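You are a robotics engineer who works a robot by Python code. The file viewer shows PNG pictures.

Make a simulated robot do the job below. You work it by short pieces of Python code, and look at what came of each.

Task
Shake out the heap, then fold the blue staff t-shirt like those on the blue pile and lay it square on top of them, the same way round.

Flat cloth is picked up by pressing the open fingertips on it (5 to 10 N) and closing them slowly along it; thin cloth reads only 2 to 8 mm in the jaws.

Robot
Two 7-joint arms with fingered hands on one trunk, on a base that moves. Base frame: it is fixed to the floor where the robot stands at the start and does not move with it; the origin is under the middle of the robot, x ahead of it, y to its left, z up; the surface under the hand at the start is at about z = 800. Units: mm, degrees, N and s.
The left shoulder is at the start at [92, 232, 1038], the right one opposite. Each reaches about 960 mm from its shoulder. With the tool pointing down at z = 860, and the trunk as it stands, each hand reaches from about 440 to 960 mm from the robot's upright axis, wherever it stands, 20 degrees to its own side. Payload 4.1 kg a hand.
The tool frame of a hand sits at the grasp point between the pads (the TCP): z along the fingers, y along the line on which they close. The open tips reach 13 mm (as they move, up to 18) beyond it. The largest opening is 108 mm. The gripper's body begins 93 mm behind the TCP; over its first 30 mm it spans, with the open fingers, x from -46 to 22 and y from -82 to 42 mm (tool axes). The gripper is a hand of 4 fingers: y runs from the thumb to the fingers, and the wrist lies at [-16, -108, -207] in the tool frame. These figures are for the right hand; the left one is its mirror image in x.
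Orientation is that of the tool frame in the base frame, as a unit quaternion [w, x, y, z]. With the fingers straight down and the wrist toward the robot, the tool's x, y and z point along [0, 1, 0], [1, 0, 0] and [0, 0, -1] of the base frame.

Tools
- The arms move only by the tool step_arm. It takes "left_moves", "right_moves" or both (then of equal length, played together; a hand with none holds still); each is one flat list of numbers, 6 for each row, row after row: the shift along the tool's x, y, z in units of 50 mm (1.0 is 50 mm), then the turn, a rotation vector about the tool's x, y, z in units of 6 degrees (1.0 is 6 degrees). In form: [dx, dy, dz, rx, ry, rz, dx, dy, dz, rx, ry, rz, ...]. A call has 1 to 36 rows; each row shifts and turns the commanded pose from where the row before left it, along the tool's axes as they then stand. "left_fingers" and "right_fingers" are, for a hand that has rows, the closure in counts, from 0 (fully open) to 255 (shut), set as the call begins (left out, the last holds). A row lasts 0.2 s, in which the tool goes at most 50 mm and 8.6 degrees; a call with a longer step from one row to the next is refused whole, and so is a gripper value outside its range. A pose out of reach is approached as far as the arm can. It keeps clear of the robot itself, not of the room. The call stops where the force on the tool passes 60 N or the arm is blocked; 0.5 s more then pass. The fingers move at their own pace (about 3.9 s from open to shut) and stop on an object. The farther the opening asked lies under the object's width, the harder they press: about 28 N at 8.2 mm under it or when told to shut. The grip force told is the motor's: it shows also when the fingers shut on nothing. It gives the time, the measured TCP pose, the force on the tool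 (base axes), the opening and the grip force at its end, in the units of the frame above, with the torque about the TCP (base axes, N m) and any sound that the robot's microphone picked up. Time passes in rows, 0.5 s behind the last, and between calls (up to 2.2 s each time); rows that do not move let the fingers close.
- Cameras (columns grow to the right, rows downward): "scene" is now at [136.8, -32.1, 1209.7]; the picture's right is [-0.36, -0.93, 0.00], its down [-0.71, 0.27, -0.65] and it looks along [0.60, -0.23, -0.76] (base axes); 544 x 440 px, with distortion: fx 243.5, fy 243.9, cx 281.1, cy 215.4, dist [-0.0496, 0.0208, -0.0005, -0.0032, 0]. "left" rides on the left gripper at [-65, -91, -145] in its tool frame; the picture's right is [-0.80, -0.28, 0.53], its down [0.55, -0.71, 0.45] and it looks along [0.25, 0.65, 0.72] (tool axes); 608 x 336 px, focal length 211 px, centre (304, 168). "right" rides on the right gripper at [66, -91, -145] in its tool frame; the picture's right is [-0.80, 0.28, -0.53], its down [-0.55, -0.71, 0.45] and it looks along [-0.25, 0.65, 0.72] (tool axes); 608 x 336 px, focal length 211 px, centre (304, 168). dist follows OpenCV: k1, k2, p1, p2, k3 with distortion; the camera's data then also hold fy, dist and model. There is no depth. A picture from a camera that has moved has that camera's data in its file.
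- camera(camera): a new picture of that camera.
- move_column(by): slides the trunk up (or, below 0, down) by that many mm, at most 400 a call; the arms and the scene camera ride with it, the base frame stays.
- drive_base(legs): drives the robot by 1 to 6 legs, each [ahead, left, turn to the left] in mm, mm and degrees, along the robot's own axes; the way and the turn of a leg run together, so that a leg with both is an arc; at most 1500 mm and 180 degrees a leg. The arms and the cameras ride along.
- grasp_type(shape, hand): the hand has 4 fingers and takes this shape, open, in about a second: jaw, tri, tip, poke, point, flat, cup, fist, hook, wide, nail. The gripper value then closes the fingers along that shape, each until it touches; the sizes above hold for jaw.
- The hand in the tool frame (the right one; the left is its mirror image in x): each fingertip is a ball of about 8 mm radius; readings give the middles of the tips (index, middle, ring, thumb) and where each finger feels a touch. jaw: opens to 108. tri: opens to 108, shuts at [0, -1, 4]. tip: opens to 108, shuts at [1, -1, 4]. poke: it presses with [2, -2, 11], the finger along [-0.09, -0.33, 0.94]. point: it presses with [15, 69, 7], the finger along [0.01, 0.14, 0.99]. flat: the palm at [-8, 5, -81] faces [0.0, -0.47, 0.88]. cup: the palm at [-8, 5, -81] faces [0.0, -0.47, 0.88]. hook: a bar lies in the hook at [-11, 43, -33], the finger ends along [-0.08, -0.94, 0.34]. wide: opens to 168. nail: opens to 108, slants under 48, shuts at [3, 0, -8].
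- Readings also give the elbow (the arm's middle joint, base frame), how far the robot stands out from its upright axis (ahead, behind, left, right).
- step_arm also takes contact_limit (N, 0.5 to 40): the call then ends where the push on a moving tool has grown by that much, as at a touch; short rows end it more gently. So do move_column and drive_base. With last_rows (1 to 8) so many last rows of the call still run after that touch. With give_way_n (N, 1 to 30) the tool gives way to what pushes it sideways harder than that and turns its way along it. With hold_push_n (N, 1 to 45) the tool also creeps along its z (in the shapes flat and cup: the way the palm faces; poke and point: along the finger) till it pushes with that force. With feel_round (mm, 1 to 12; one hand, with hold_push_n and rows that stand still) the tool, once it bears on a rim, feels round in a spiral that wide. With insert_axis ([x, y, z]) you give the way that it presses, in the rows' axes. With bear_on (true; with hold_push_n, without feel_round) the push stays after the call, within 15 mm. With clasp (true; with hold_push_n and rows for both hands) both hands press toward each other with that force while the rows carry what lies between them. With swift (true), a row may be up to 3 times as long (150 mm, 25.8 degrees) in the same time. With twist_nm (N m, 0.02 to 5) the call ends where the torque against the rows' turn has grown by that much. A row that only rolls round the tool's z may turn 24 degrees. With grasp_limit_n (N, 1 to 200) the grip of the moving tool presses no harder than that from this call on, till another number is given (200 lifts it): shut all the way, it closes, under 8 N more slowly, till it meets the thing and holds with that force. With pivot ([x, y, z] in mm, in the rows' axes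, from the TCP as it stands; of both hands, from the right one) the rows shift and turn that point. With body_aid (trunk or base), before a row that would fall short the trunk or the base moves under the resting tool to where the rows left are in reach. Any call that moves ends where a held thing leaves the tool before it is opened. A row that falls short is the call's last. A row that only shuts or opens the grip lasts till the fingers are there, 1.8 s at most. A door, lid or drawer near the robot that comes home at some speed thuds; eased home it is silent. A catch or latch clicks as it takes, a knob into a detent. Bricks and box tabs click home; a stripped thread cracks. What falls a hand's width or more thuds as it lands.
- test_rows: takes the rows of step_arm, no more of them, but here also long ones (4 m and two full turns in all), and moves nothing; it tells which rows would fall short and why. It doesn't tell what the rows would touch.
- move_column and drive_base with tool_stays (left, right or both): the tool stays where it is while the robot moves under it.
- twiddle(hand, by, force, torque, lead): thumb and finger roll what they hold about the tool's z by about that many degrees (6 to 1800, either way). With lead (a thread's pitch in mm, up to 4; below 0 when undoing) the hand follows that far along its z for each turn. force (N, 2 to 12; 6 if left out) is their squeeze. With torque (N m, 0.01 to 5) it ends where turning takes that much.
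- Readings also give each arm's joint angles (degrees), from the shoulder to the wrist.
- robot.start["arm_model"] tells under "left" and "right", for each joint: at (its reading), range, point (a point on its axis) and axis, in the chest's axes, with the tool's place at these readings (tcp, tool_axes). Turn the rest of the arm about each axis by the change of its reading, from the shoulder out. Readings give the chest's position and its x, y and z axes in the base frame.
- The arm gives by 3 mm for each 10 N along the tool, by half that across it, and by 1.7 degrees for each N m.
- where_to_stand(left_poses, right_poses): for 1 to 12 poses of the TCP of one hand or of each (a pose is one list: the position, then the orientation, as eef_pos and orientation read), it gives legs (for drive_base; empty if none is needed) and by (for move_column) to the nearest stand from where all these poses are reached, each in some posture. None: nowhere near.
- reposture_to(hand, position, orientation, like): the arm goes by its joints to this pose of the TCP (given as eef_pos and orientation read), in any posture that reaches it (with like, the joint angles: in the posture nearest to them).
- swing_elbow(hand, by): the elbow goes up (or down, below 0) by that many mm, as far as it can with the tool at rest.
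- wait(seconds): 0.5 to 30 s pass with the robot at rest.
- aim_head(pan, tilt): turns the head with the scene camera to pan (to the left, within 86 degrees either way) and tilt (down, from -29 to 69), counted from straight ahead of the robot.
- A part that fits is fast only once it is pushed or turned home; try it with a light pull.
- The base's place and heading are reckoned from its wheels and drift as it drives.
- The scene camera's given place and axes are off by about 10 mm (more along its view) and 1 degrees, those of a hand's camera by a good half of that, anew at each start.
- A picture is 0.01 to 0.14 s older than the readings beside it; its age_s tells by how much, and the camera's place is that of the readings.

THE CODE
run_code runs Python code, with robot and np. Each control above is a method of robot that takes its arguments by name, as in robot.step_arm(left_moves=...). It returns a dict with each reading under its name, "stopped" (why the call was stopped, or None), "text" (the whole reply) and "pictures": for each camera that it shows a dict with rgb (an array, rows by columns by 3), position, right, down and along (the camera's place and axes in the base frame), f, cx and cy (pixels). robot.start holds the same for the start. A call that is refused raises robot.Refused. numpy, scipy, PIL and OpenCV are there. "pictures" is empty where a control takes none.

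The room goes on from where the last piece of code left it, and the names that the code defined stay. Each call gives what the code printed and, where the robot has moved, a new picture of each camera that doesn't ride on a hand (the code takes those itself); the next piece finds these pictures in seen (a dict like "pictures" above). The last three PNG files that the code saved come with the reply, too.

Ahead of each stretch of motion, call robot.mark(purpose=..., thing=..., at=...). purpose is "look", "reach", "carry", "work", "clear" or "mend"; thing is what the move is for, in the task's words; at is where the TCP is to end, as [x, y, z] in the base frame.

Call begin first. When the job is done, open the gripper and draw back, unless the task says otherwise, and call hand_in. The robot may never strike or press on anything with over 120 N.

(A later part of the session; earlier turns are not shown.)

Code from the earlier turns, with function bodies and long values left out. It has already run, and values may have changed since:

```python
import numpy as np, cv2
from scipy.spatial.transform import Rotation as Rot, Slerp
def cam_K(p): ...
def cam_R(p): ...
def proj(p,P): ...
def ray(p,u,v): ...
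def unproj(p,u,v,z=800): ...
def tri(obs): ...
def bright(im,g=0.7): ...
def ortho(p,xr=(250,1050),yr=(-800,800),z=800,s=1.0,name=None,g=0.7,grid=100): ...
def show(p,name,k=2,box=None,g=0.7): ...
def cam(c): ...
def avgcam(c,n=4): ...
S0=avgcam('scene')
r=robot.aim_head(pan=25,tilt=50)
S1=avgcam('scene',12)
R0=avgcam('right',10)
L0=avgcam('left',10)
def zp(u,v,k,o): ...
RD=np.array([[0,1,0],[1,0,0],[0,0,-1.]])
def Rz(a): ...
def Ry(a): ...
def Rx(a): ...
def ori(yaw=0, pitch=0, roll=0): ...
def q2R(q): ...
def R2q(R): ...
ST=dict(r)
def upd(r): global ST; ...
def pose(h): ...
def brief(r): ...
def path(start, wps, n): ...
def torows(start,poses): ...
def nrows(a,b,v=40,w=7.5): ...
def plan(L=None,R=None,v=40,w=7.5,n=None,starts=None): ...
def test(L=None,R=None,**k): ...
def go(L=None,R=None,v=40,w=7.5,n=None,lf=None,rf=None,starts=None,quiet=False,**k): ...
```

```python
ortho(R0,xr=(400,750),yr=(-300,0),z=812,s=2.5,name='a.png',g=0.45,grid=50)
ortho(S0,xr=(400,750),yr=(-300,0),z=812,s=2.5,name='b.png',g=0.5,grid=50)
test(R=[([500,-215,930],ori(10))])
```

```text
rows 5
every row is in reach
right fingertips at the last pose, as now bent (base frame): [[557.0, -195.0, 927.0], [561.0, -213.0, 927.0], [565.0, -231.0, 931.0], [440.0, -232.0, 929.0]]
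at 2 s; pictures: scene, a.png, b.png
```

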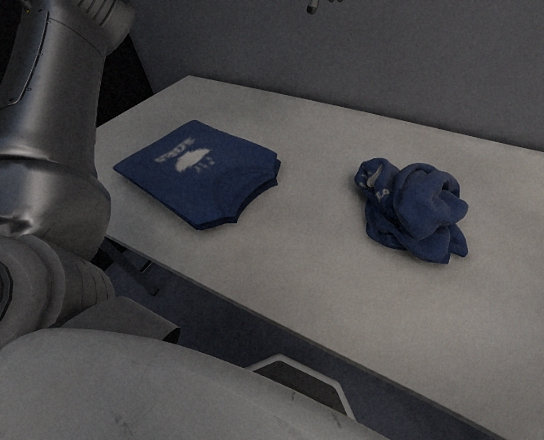

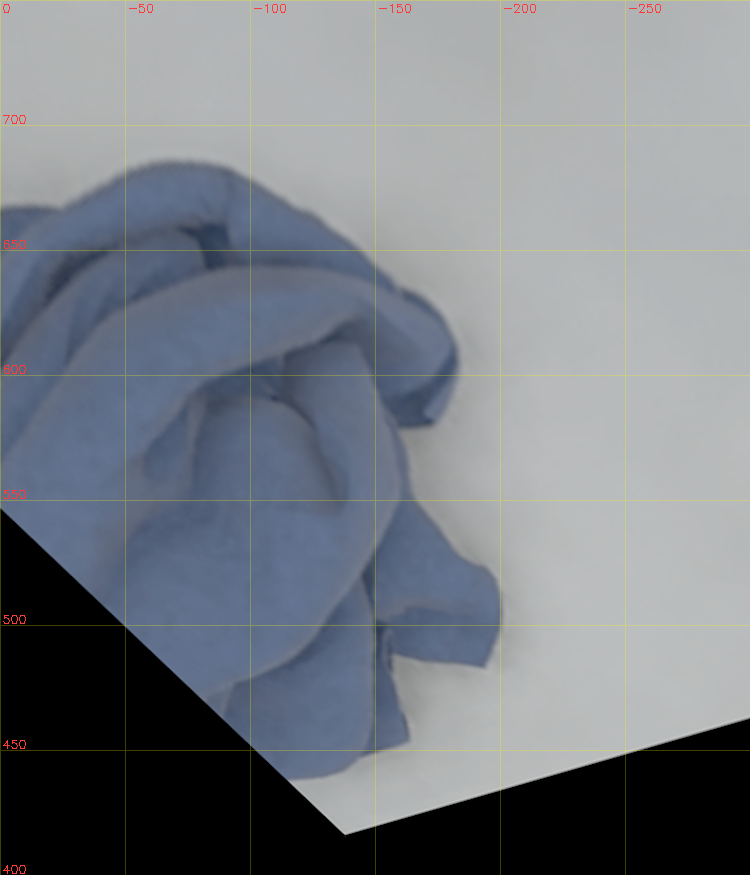

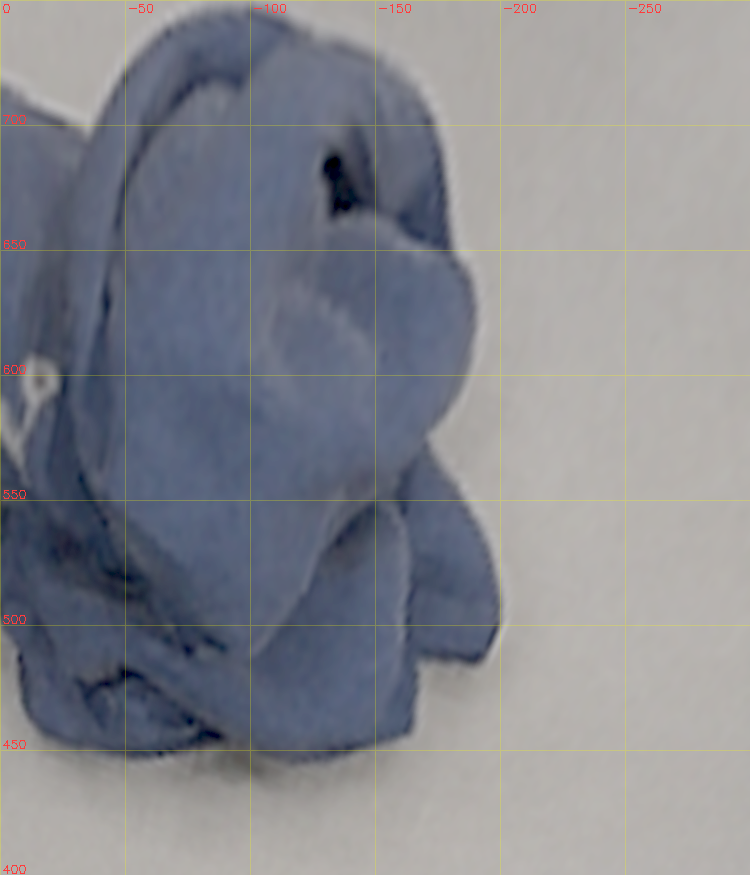

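```python
robot.mark(purpose='reach',thing='the hemmed end of the heaped blue t-shirt',at=[512,-184,812])
upd(robot.aim_head(pan=-10,tilt=45))
r=go(R=[([514,-192,905],ori(0))],rf=50,v=30)
print(r['pictures'].keys())
R1=avgcam('right',6); S2=avgcam('scene',6)
show(R1,'a.png',k=2.2,g=0.5); show(S2,'b.png',k=2,g=0.6)
print(r['text'])
```

```text
t 5.4 stopped None
left [676.3, 180.6, 1130.0] z [-0.  0. -1.] y [ 1.  0. -0.] F [0.4, 0.4, 0.4] w 107.8 g 0.1 J [97.2, 58.1, -52.6, 100.2, 78.0, -98.1, 60.8] elb [393.0, 436.0, 1161.0]
right [512.7, -191.5, 905.3] z [-0.  0. -1.] y [ 1.  0. -0.] F [1.7, -0.2, 0.7] w 86.9 g 0.1 J [66.9, 66.5, -37.5, 126.8, -112.2, 97.4, -113.0] elb [343.0, -524.0, 1032.0]
   right joints allow a turn about the tool's z of: [310.0, -40.0]
   trunk travel left (down, up): [-521.0, 419.0]
   robot x, y, heading: [4.4, -1.1, -0.0]
   chest position: [4.3, -0.3, 1014.4]
dict_keys([])
time: 5.4
left_eef_pos: [676.3, 180.6, 1130.0]
left_orientation: [-0.001, 0.707, 0.707, 0.0]
left_wrist_force: [0.4, 0.4, 0.4]
left_torque: [0.01, 0.0, 0.02]
left_gripper_width: 107.8
left_finger_force: 0.1
left_shape: jaw
left_fingertips: [[-9.2, 60.9, 4.0], [10.9, 62.0, 3.5], [28.1, 62.2, -0.5], [6.9, -60.6, 1.7]]
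left_joint angles: [97.2, 58.1, -52.6, 100.2, 78.0, -98.1, 60.8]
left_elbow: [393.0, 436.0, 1161.0]
right_eef_pos: [512.7, -191.5, 905.3]
right_orientation: [-0.001, 0.707, 0.707, 0.0]
right_wrist_force: [1.7, -0.2, 0.7]
right_torque: [0.14, 0.24, 0.31]
right_gripper_width: 86.9
right_finger_force: 0.1
right_shape: jaw
right_fingertips: [[8.8, 50.8, 4.0], [-9.7, 51.0, 3.7], [-28.1, 51.8, 0.1], [-5.7, -50.6, 3.1]]
right_joint angles: [66.9, 66.5, -37.5, 126.8, -112.2, 97.4, -113.0]
right_elbow: [343.0, -524.0, 1032.0]
right joints allow a turn about the tool's z of: [310.0, -40.0]
trunk travel left (down, up): [-521.0, 419.0]
robot x, y, heading: [4.4, -1.1, -0.0]
stands out: [760.0, 290.0, 510.0, 600.0]
chest position: [4.3, -0.3, 1014.4]
chest axes: [[1.0, 0.0, -0.0042], [0.0, 1.0, 0.0003], [0.0042, -0.0003, 1.0]]
head pan, tilt: [-10.0, 45.0]
at 5 s; pictures: scene, a.png, b.png
```

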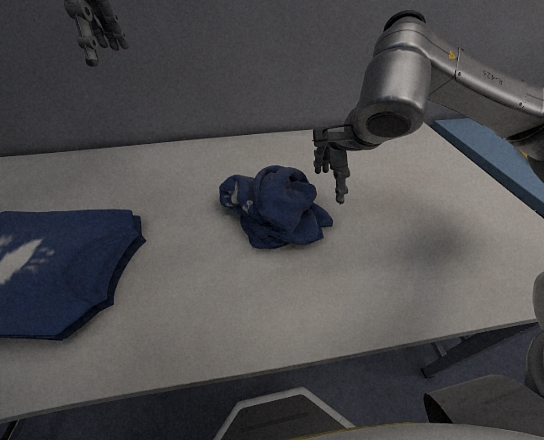

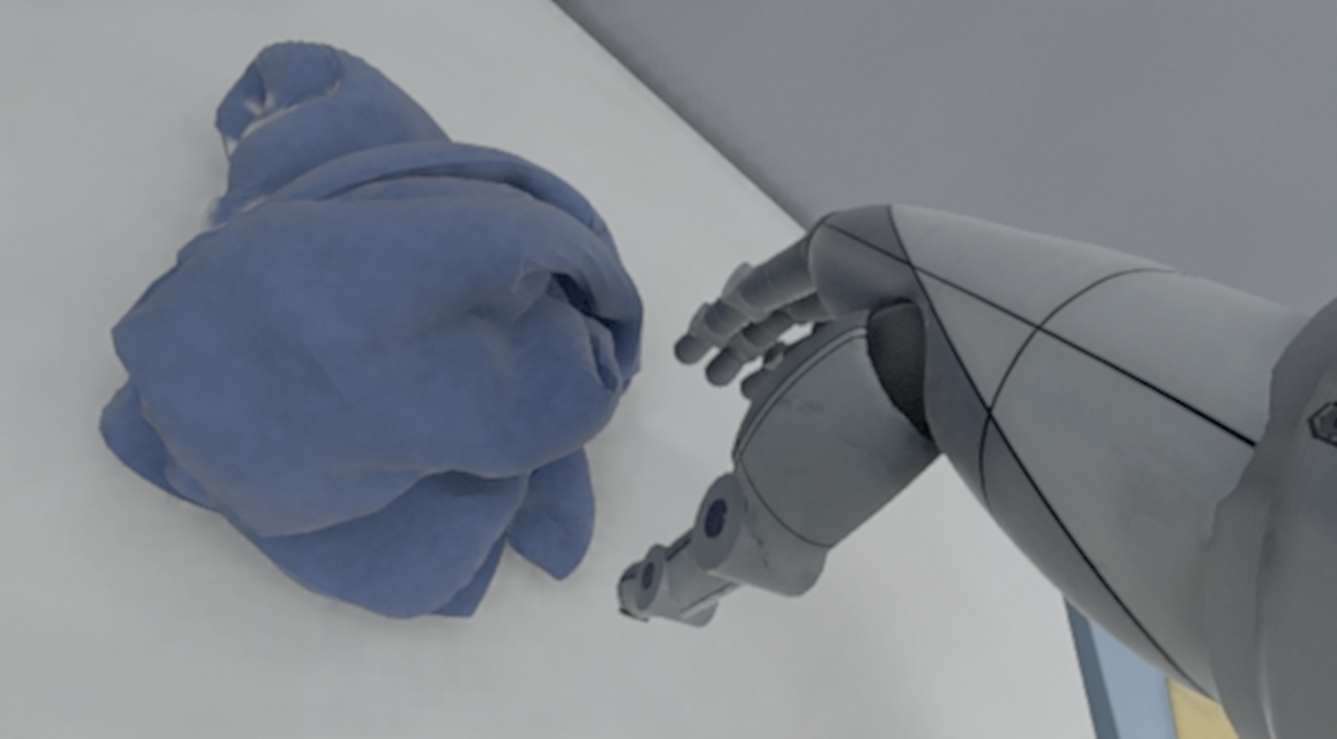

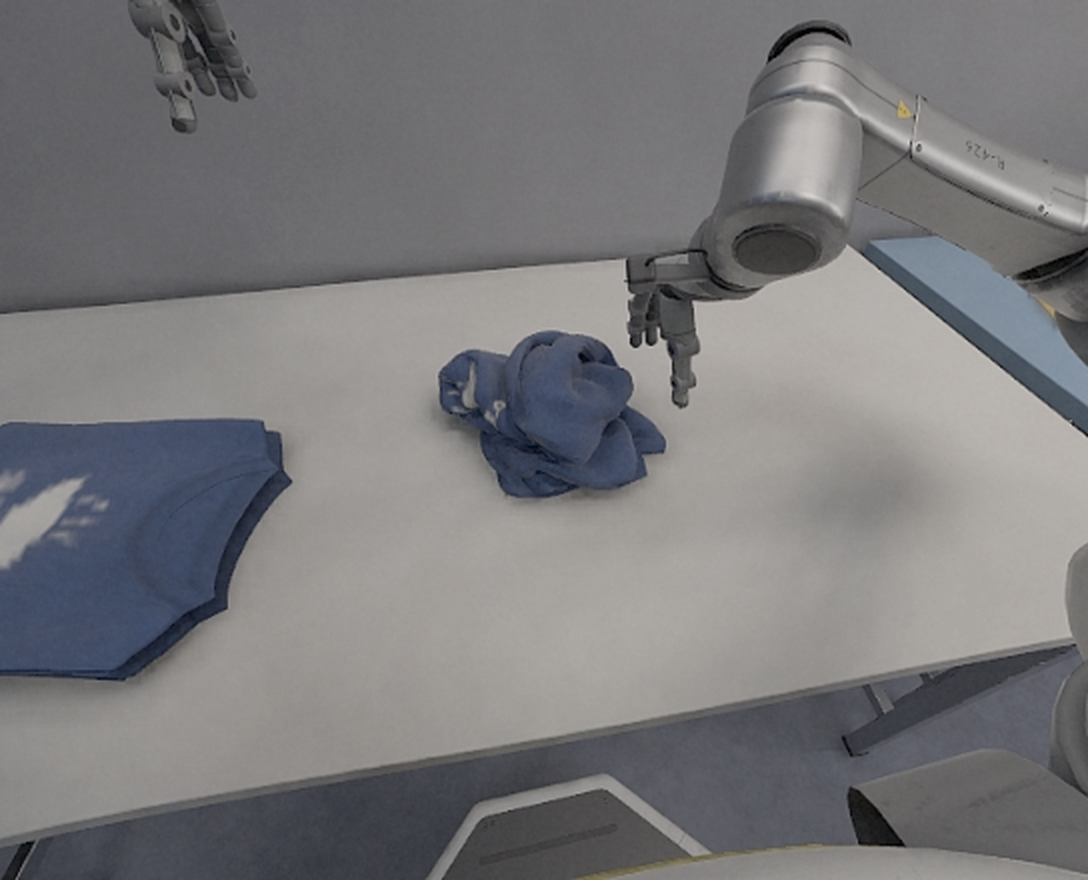

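```python
print(tri([(R0,*zp(465,865,4,(0,70))),(R1,*zp(560,578,2.2,(0,0))),(S2,*zp(663,452,2,(0,0)))]))
print(unproj(R1,*zp(560,578,2.2,(0,0)),815),unproj(R1,*zp(592,520,2.2,(0,0)),815),unproj(R1,*zp(585,450,2.2,(0,0)),815))
r=go(R=[([511,-183,835],None)],v=25)
r=go(R=[([511,-183,800],None)],v=5,contact_limit=6)
R2=avgcam('right',4); show(R2,'a.png',k=2.2,g=0.5)
```

```text
(array([ 483.55685357, -192.26803685,  815.99919519]), [array([-1.5, -0.3]), array([-0. , -2.6]), array([1.5, 0.6])])
[ 481.5938164  -193.71387837  815.        ] [ 513.90880773 -196.99524761  815.        ] [ 546.82937162 -176.88056064  815.        ]
t 6.4 stopped None
left [676.5, 180.6, 1129.7] z [-0.  0. -1.] y [ 1.  0. -0.] F [0.7, 0.4, 0.3] w 107.8 g 0.1 J [97.2, 58.1, -52.6, 100.2, 78.0, -98.1, 60.8] elb [393.0, 436.0, 1161.0]
right [511.1, -182.8, 835.1] z [-0.  0. -1.] y [ 1.  0. -0.] F [1.7, -1.7, -0.2] w 87.1 g 0.1 J [60.3, 63.6, -41.5, 129.6, -121.3, 94.5, -110.2] elb [343.0, -522.0, 990.0]
   right joints allow a turn about the tool's z of: [300.0, -40.0]
   trunk travel left (down, up): [-521.0, 419.0]
   robot x, y, heading: [4.4, -1.1, -0.0]
   chest position: [4.5, -0.4, 1013.8]
t 8.4 stopped stopped in row 8 (right hand): the force on the tool changed by as much as was asked; the commanded pose now lies on the row's line, as far along as the tool got
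left [676.3, 180.6, 1129.9] z [-0.  0. -1.] y [ 1.  0. -0.] F [1.0, 1.1, 1.1] w 107.8 g 0.0 J [97.3, 58.0, -52.6, 100.1, 78.0, -98.1, 60.7] elb [393.0, 436.0, 1161.0]
right [512.0, -183.0, 812.9] z [ 0.01 -0.   -1.  ] y [ 1.   -0.    0.01] F [2.0, 0.7, 3.7] w 87.4 g 0.1 J [58.1, 63.3, -43.2, 130.1, -124.8, 92.9, -109.5] elb [339.0, -523.0, 978.0]
   right_touch: [-, [-11.8, 51.4, 12.9], -, -]
   right joints allow a turn about the tool's z of: [300.0, -40.0]
   trunk travel left (down, up): [-521.0, 419.0]
   robot x, y, heading: [4.4, -1.1, -0.0]
   chest position: [4.0, -0.3, 1013.8]
   stopped in row 8 (right hand): the force on the tool changed by as much as was asked; the commanded pose now lies on the row's line, as far along as the tool got
at 8 s; pictures: scene, a.png
```

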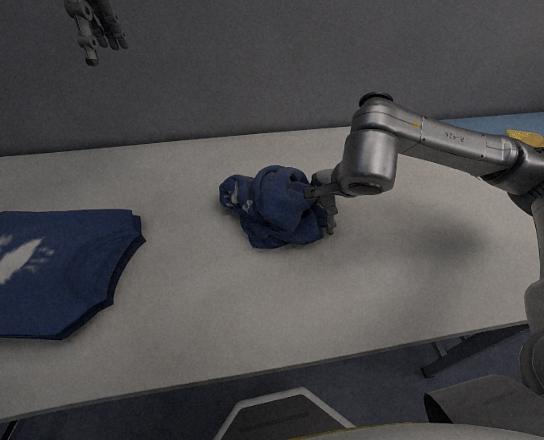

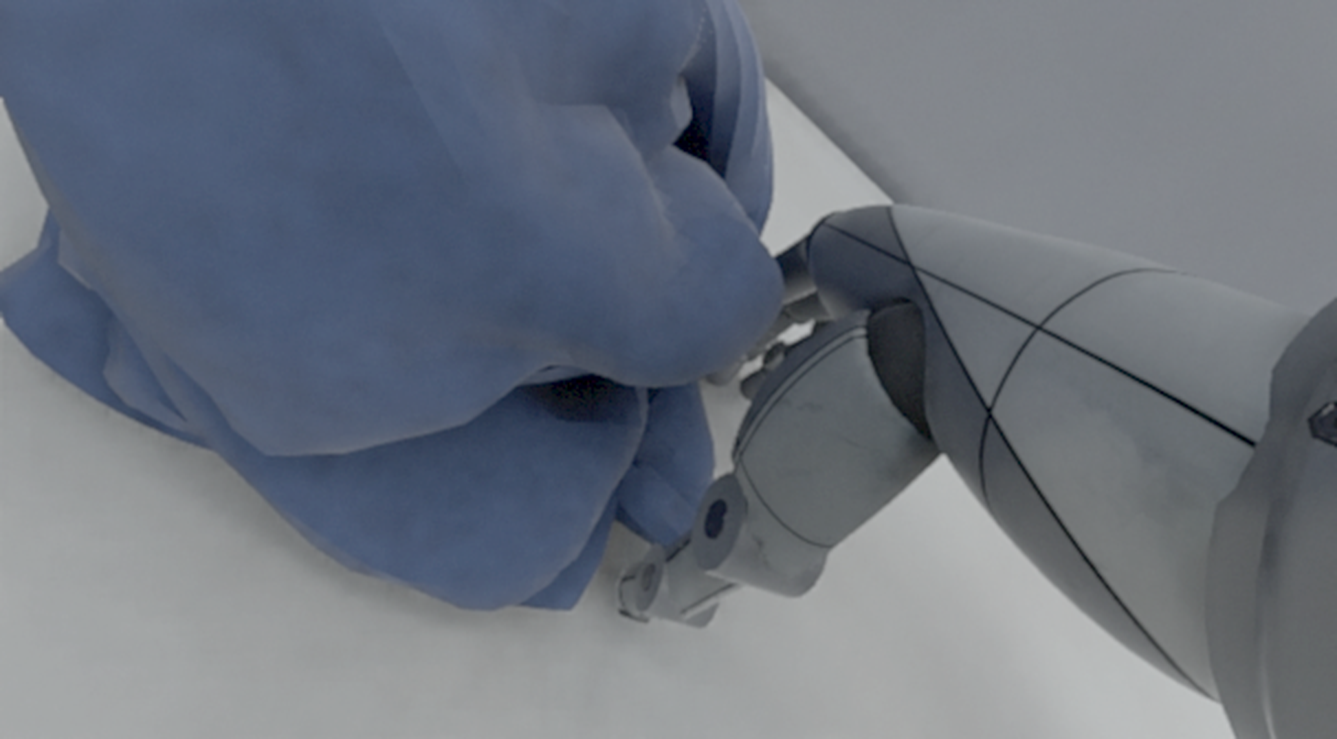

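```python
r=upd(robot.step_arm(right_moves=[0]*6*12,right_fingers=255,hold_push_n=5)); brief(r)
print(r['right_fingertips'])
R2=avgcam('right',4); show(R2,'a.png',k=2.2,g=0.5)
```

```text
t 15.3 stopped None
left [676.2, 180.7, 1130.0] z [-0.  0. -1.] y [ 1.  0. -0.] F [1.2, 1.0, 1.1] w 107.8 g 0.0 J [97.2, 58.1, -52.6, 100.1, 78.0, -98.1, 60.7] elb [393.0, 436.0, 1161.0]
right [511.3, -183.3, 814.8] z [ 0. -0. -1.] y [ 1. -0.  0.] F [-0.6, 1.4, 4.5] w 0.0 g 28.0 J [58.4, 63.4, -43.2, 130.1, -124.3, 93.0, -109.5] elb [340.0, -524.0, 979.0]
   left_mean force: [1.2, 1.08, 1.17]
   right_mean force: [-0.58, 0.84, 5.26]
   right_touch: [-, [-11.0, 4.2, 15.0], -, -]
   right joints allow a turn about the tool's z of: [300.0, -40.0]
   trunk travel left (down, up): [-521.0, 419.0]
   robot x, y, heading: [4.4, -1.1, -0.0]
   chest position: [4.0, -0.2, 1013.9]
[[9.6, 2.7, 4.3], [-7.6, 5.4, 6.3], [-26.6, 1.3, -0.1], [0.0, -13.3, 5.0]]
at 15 s; pictures: scene, a.png
```

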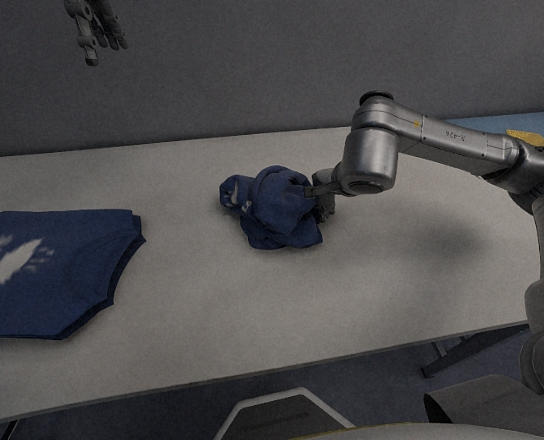

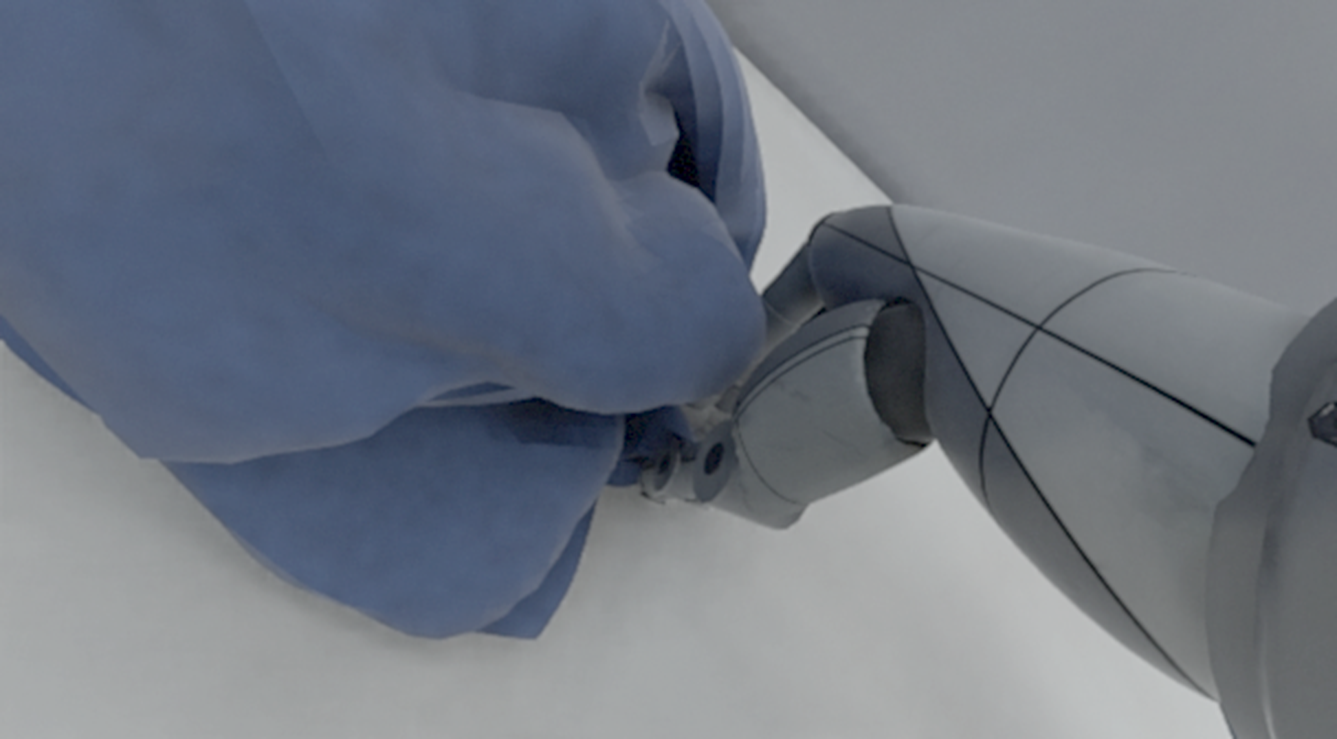

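```python
robot.mark(purpose='work',thing='shake out the heap',at=[580,-200,1700])
r=go(R=[([520,-200,870],None),([540,-230,1000],ori(0,10))],v=[20,35])
print(r['right_fingertips'])
R2=avgcam('right',4); show(R2,'a.png',k=2.2,g=0.5); show(avgcam('scene'),'b.png')
```

```text
t 17.2 stopped None
left [676.2, 180.6, 1130.1] z [-0.  0. -1.] y [ 1.  0. -0.] F [1.0, 0.5, 1.3] w 107.8 g 0.1 J [97.3, 58.1, -52.6, 100.1, 78.0, -98.1, 60.7] elb [393.0, 436.0, 1161.0]
right [540.7, -230.0, 999.2] z [ 0.17 -0.   -0.99] y [0.99 0.   0.17] F [1.1, 0.8, -0.6] w 0.0 g 27.9 J [71.6, 74.5, -31.8, 123.0, -109.6, 93.8, -120.9] elb [308.0, -547.0, 1078.0]
   right joints allow a turn about the tool's z of: [320.0, -40.0]
   trunk travel left (down, up): [-521.0, 419.0]
   robot x, y, heading: [4.4, -1.1, -0.0]
   chest position: [4.0, -0.4, 1013.9]
[[9.6, 2.7, 4.3], [-7.6, 5.4, 6.3], [-26.6, 1.3, -0.1], [0.1, -12.1, 3.6]]
at 18 s; pictures: scene, a.png, b.png
```

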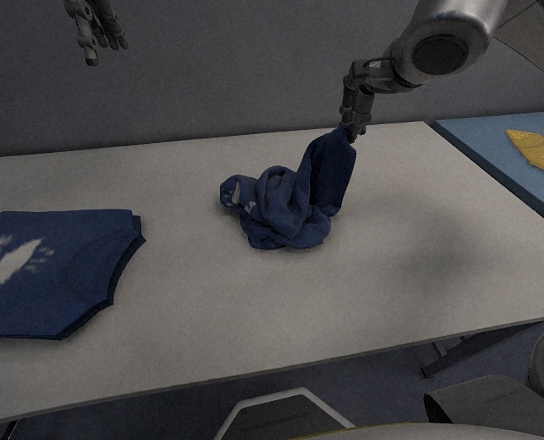

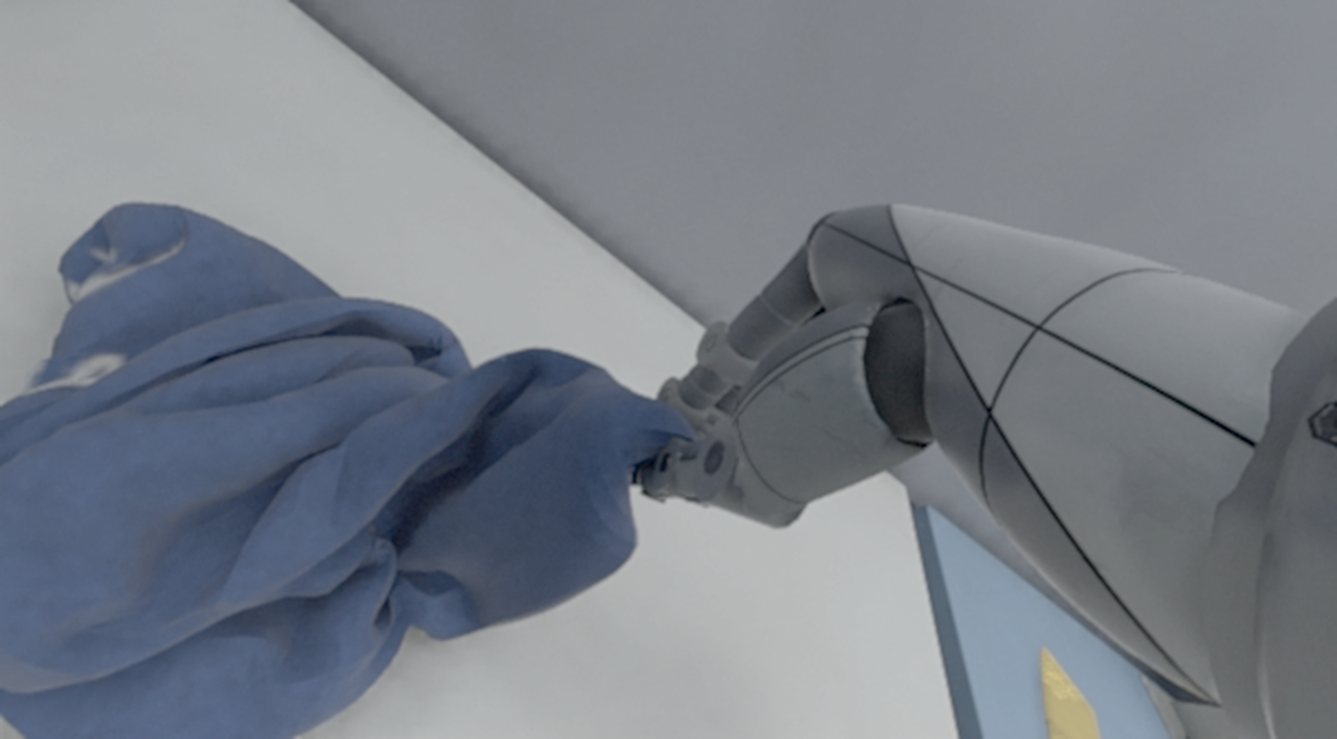

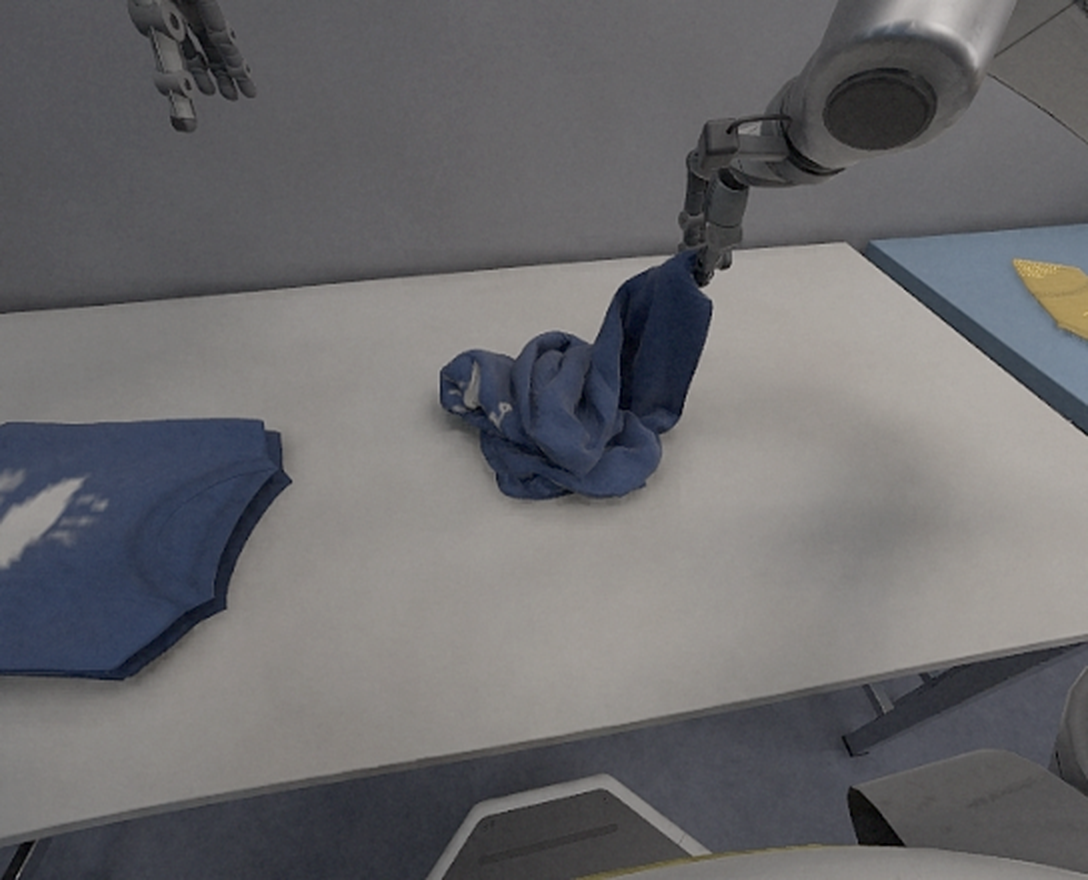

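```python
r=upd(robot.move_column(by=220)); brief(r)
S3=avgcam('scene'); show(S3,'a.png')
R3=avgcam('right'); show(R3,'b.png',k=2.2,g=0.5)
test(R=[([620,-130,1720],ori(20,55))])
```

```text
t 21.1 stopped None
left [677.1, 180.4, 1348.9] z [-0.  0. -1.] y [ 1.  0. -0.] F [-0.3, 2.7, -0.3] w 107.8 g 0.0 J [97.2, 58.1, -52.6, 100.3, 78.1, -98.1, 60.8] elb [392.0, 437.0, 1380.0]
right [541.8, -230.5, 1217.8] z [ 0.17 -0.   -0.99] y [0.99 0.   0.17] F [-0.3, -0.3, -0.7] w 0.0 g 27.8 J [70.9, 74.2, -31.0, 123.2, -109.9, 94.3, -121.1] elb [310.0, -547.0, 1295.0]
   trunk travel left (down, up): [-741.0, 199.0]
   robot x, y, heading: [4.4, -1.1, -0.0]
   chest position: [5.5, -0.7, 1233.6]
rows 13
every row is in reach
right fingertips at the last pose, as now bent (base frame): [[619.0, -120.0, 1721.0], [629.0, -135.0, 1722.0], [628.0, -156.0, 1722.0], [614.0, -132.0, 1709.0]]
at 22 s; pictures: scene, a.png, b.png
```

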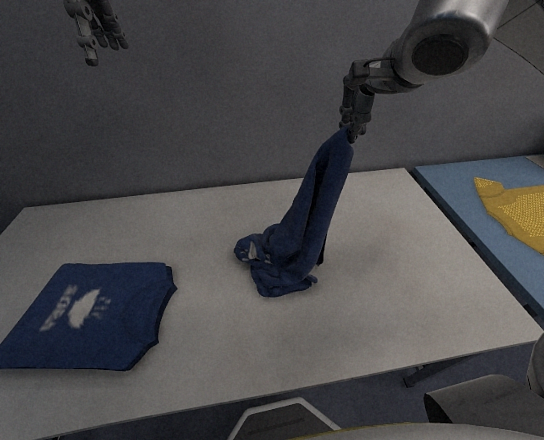

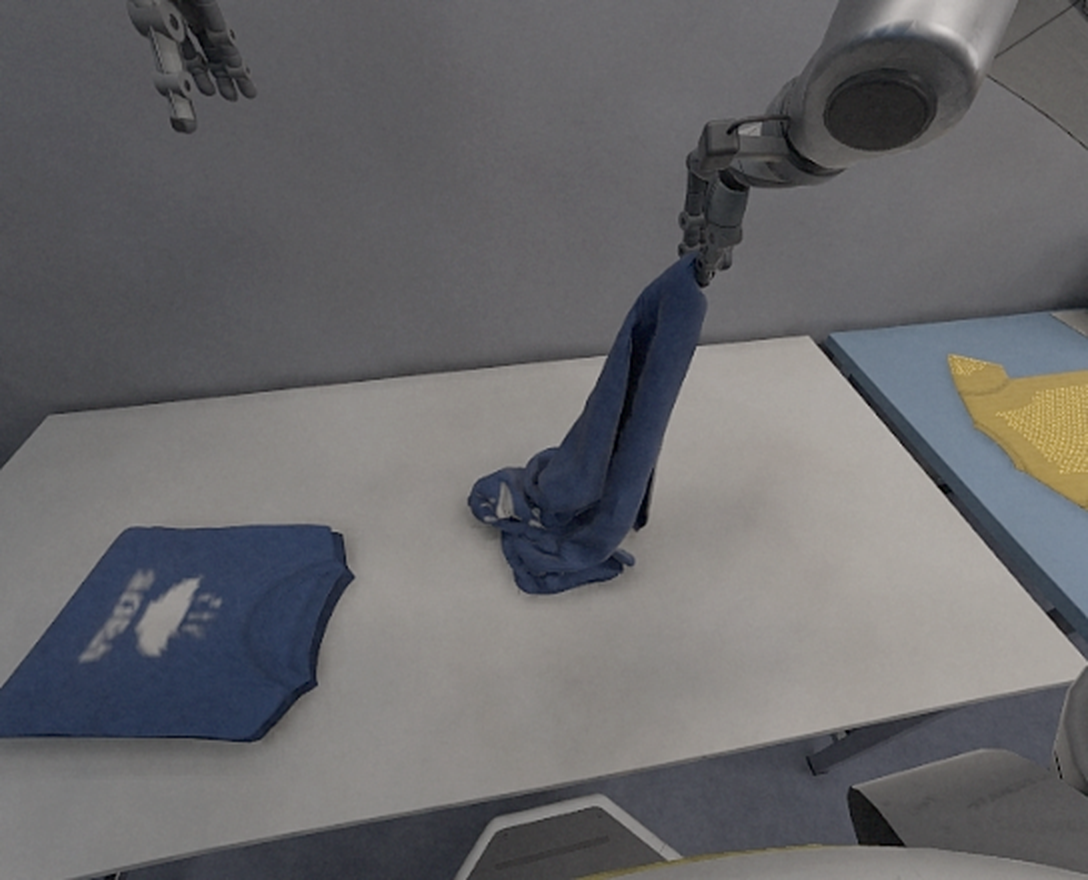

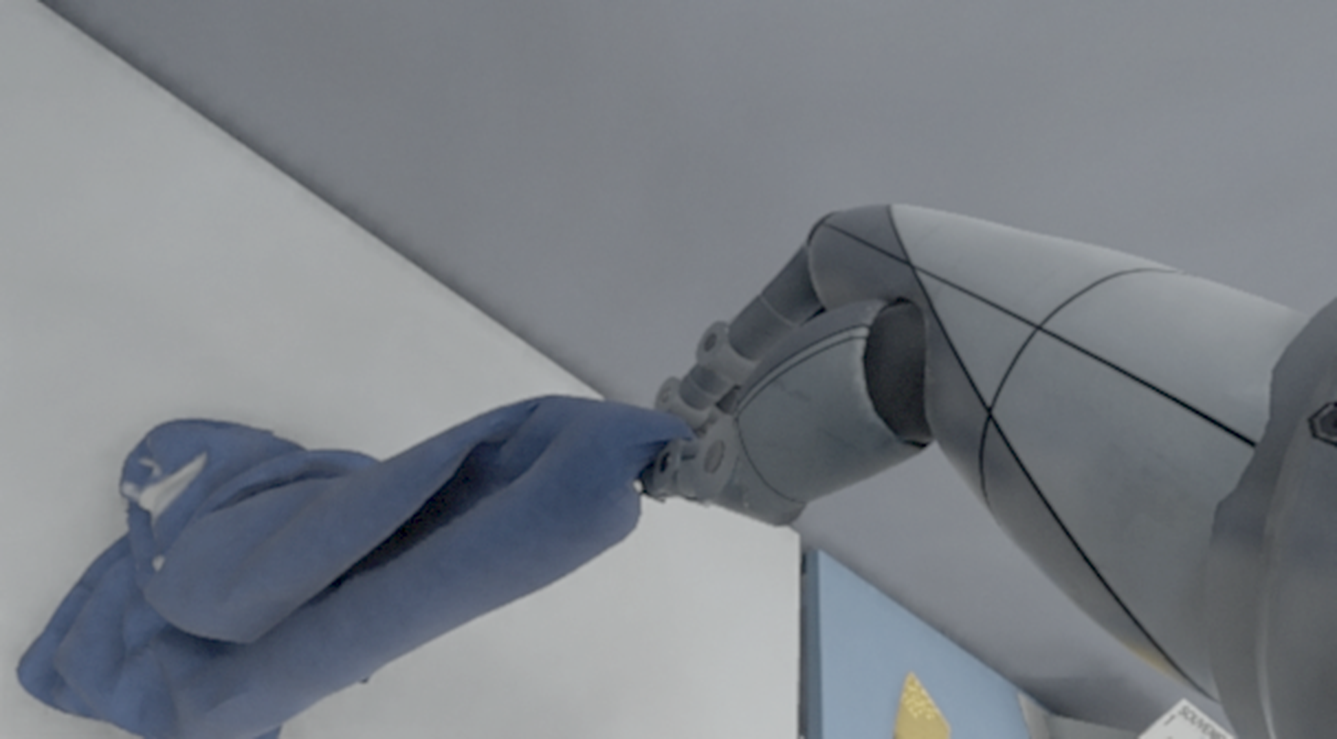

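```python
r=go(R=[([580,-150,1480],ori(10,30)),([610,-130,1740],ori(20,50))],v=35)
upd(robot.aim_head(pan=-8,tilt=14))
S4=avgcam('scene'); show(S4,'a.png',g=0.55)
R4=avgcam('right'); show(R4,'b.png',k=2.2,g=0.5)
L4=avgcam('left'); show(L4,'c.png',k=2.2,g=0.5)
```

```text
t 26.2 stopped None
left [676.5, 181.0, 1350.0] z [-0.  0. -1.] y [ 1.  0. -0.] F [-0.6, 1.8, 0.5] w 107.8 g 0.0 J [97.3, 58.1, -52.6, 100.3, 78.1, -98.2, 60.9] elb [392.0, 437.0, 1381.0]
right [607.6, -130.7, 1741.2] z [ 0.72  0.27 -0.64] y [0.61 0.22 0.76] F [-0.2, -2.1, -0.1] w 0.0 g 27.7 J [119.6, 53.1, -26.5, 63.8, -116.8, 79.2, -162.6] elb [352.0, -379.0, 1502.0]
   right joints allow a turn about the tool's z of: [100.0, 0.0]
   trunk travel left (down, up): [-741.0, 199.0]
   robot x, y, heading: [4.4, -1.1, -0.0]
   chest position: [5.4, 0.0, 1233.7]
at 28 s; pictures: scene, a.png, b.png, c.png
```

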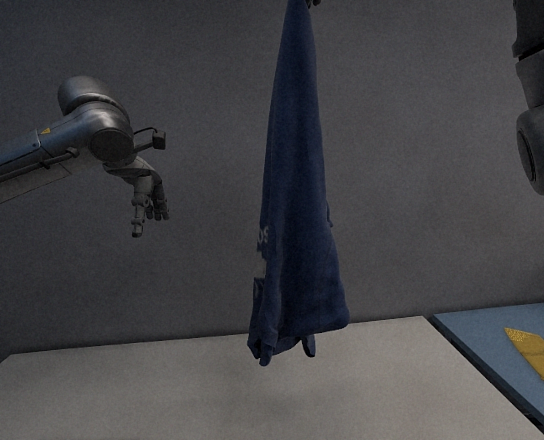

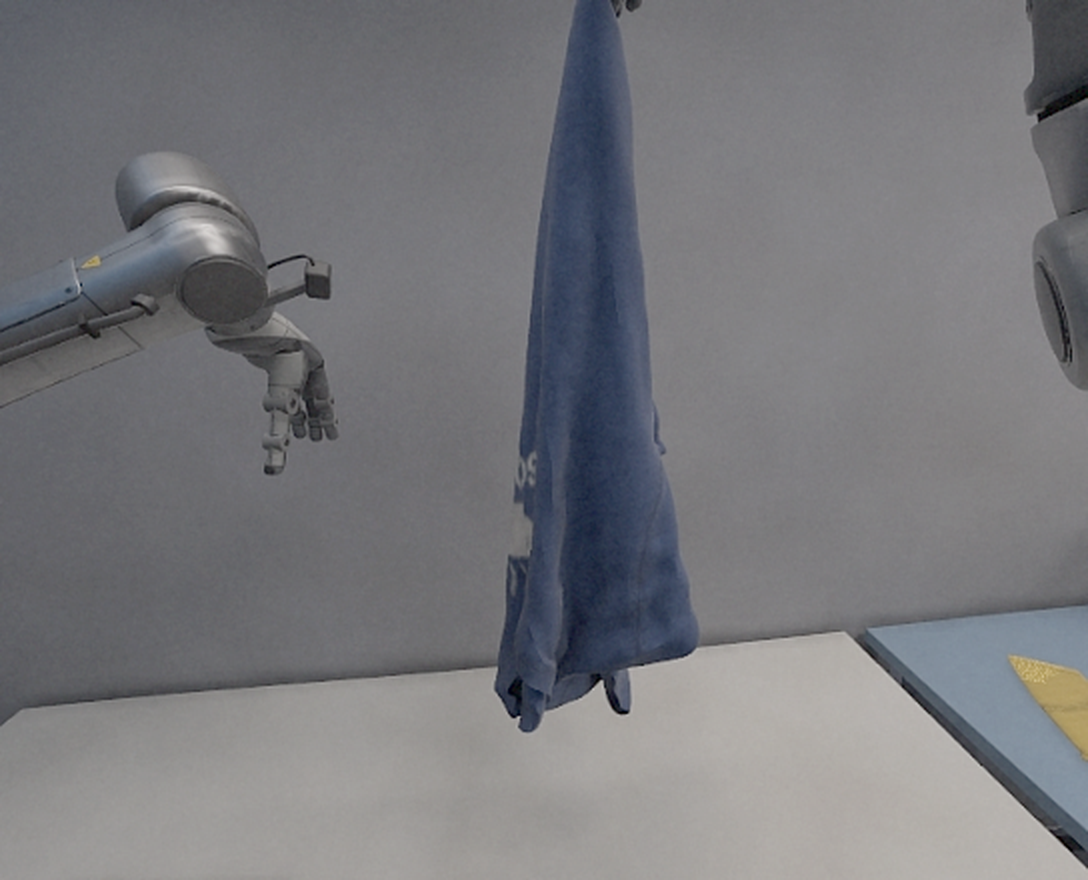

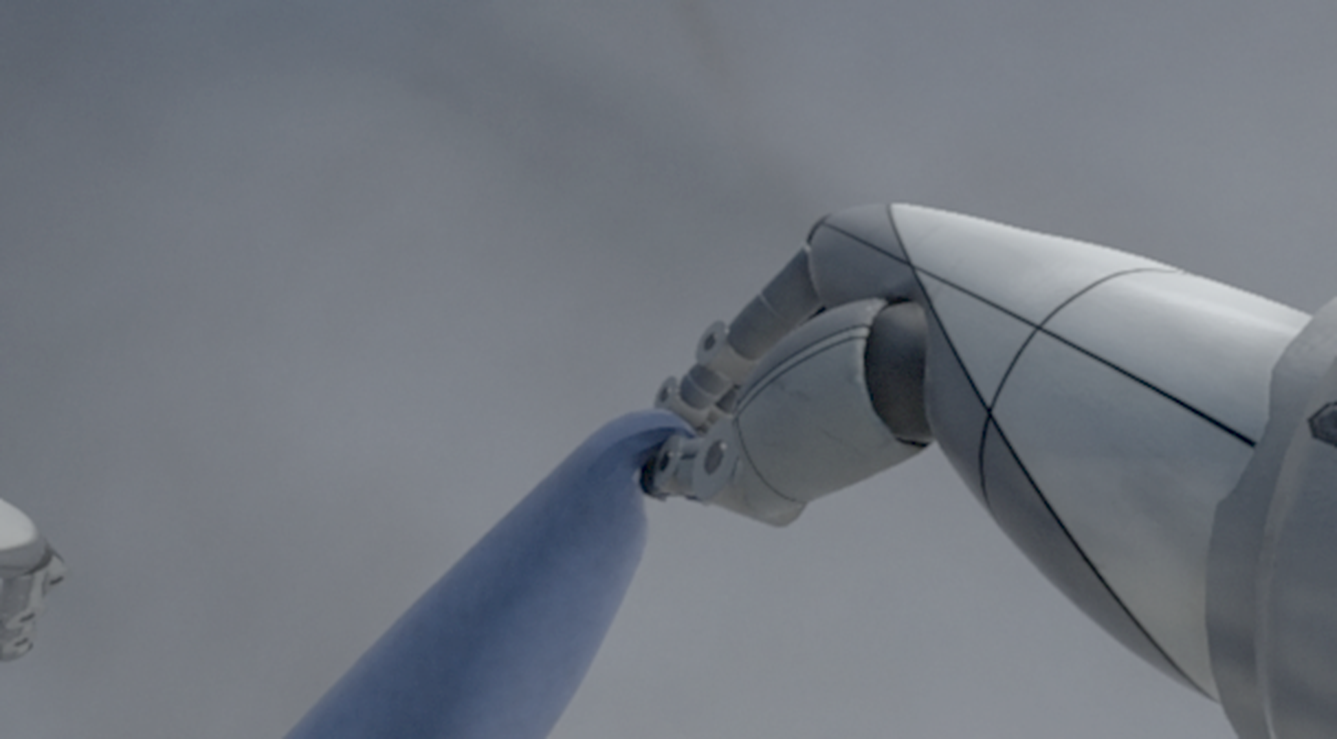

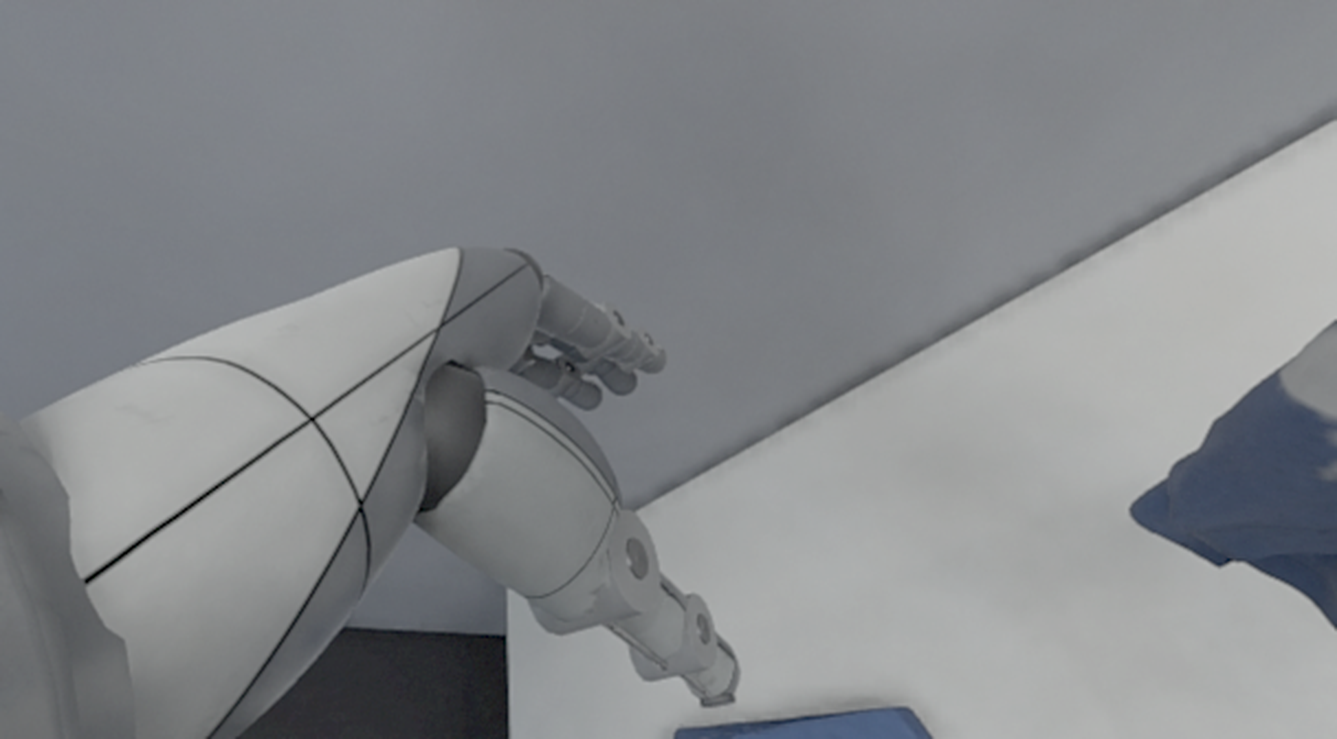

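```python
S4=avgcam('scene',10); show(S4,'a.png',k=4.5,box=(220,150,380,380),g=0.45)
print('foot',unproj(S2,424,376,0),unproj(S1,158,293,0))
for yaw,pit in [(90,50),(110,50),(120,60),(110,30)]:
    print(yaw,pit); test(R=[([600,-130,1700],ori(yaw,pit))])
```

```text
foot [ 259.54540379 -669.21871521    0.        ] [308.82123634 819.0076467    0.        ]
90 50
rows 10
right hand would fall short: row 3, 4, 5, 6, 7, 8, 9, 10 (row 3: joint 7 at its end (1 is at the shoulder); short by 4.0 mm and 7.0 degrees; another posture of the arm reaches the last pose; with body_aid the robot looks for a place from which the rows are in reach)
right fingertips at the last pose, as now bent (base frame): [[592.0, -124.0, 1699.0], [609.0, -121.0, 1700.0], [628.0, -129.0, 1701.0], [601.0, -134.0, 1688.0]]
110 50
rows 12
right hand would fall short: row 3, 4, 5, 6, 7, 8, 9, 10, 11, 12 (row 3: joint 7 at its end (1 is at the shoulder); short by 3.0 mm and 7.0 degrees; the last pose is in reach with the trunk moved by 100.0 mm; with body_aid the robot looks for a place from which the rows are in reach)
right fingertips at the last pose, as now bent (base frame): [[590.0, -127.0, 1699.0], [605.0, -118.0, 1700.0], [626.0, -120.0, 1701.0], [602.0, -134.0, 1688.0]]
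120 60
rows 14
right hand would fall short: row 3, 4, 5, 6, 7, 8, 9, 10, 11, 12, 13, 14 (row 3: joint 7 at its end (1 is at the shoulder); short by 3.0 mm and 7.0 degrees; the last pose is in reach with the trunk moved by 150.0 mm; with body_aid the robot looks for a place from which the rows are in reach)
right fingertips at the last pose, as now bent (base frame): [[590.0, -129.0, 1700.0], [603.0, -118.0, 1702.0], [624.0, -116.0, 1701.0], [602.0, -132.0, 1688.0]]
110 30
rows 13
right hand would fall short: row 2, 3, 4, 5, 6, 7, 8, 9, 10, 11, 12, 13 (row 2: joint 7 at its end (1 is at the shoulder); short by 2.0 mm and 4.0 degrees; no clear posture reaches the last pose from here; it does with the base 100.0 mm ahead and 0.0 to the left and the trunk moved by 150.0; with body_aid the robot looks for a place from which the rows are in reach)
right fingertips at the last pose, as now bent (base frame): [[590.0, -128.0, 1697.0], [605.0, -119.0, 1697.0], [625.0, -120.0, 1701.0], [603.0, -138.0, 1691.0]]
at 28 s; pictures: scene, a.png
```

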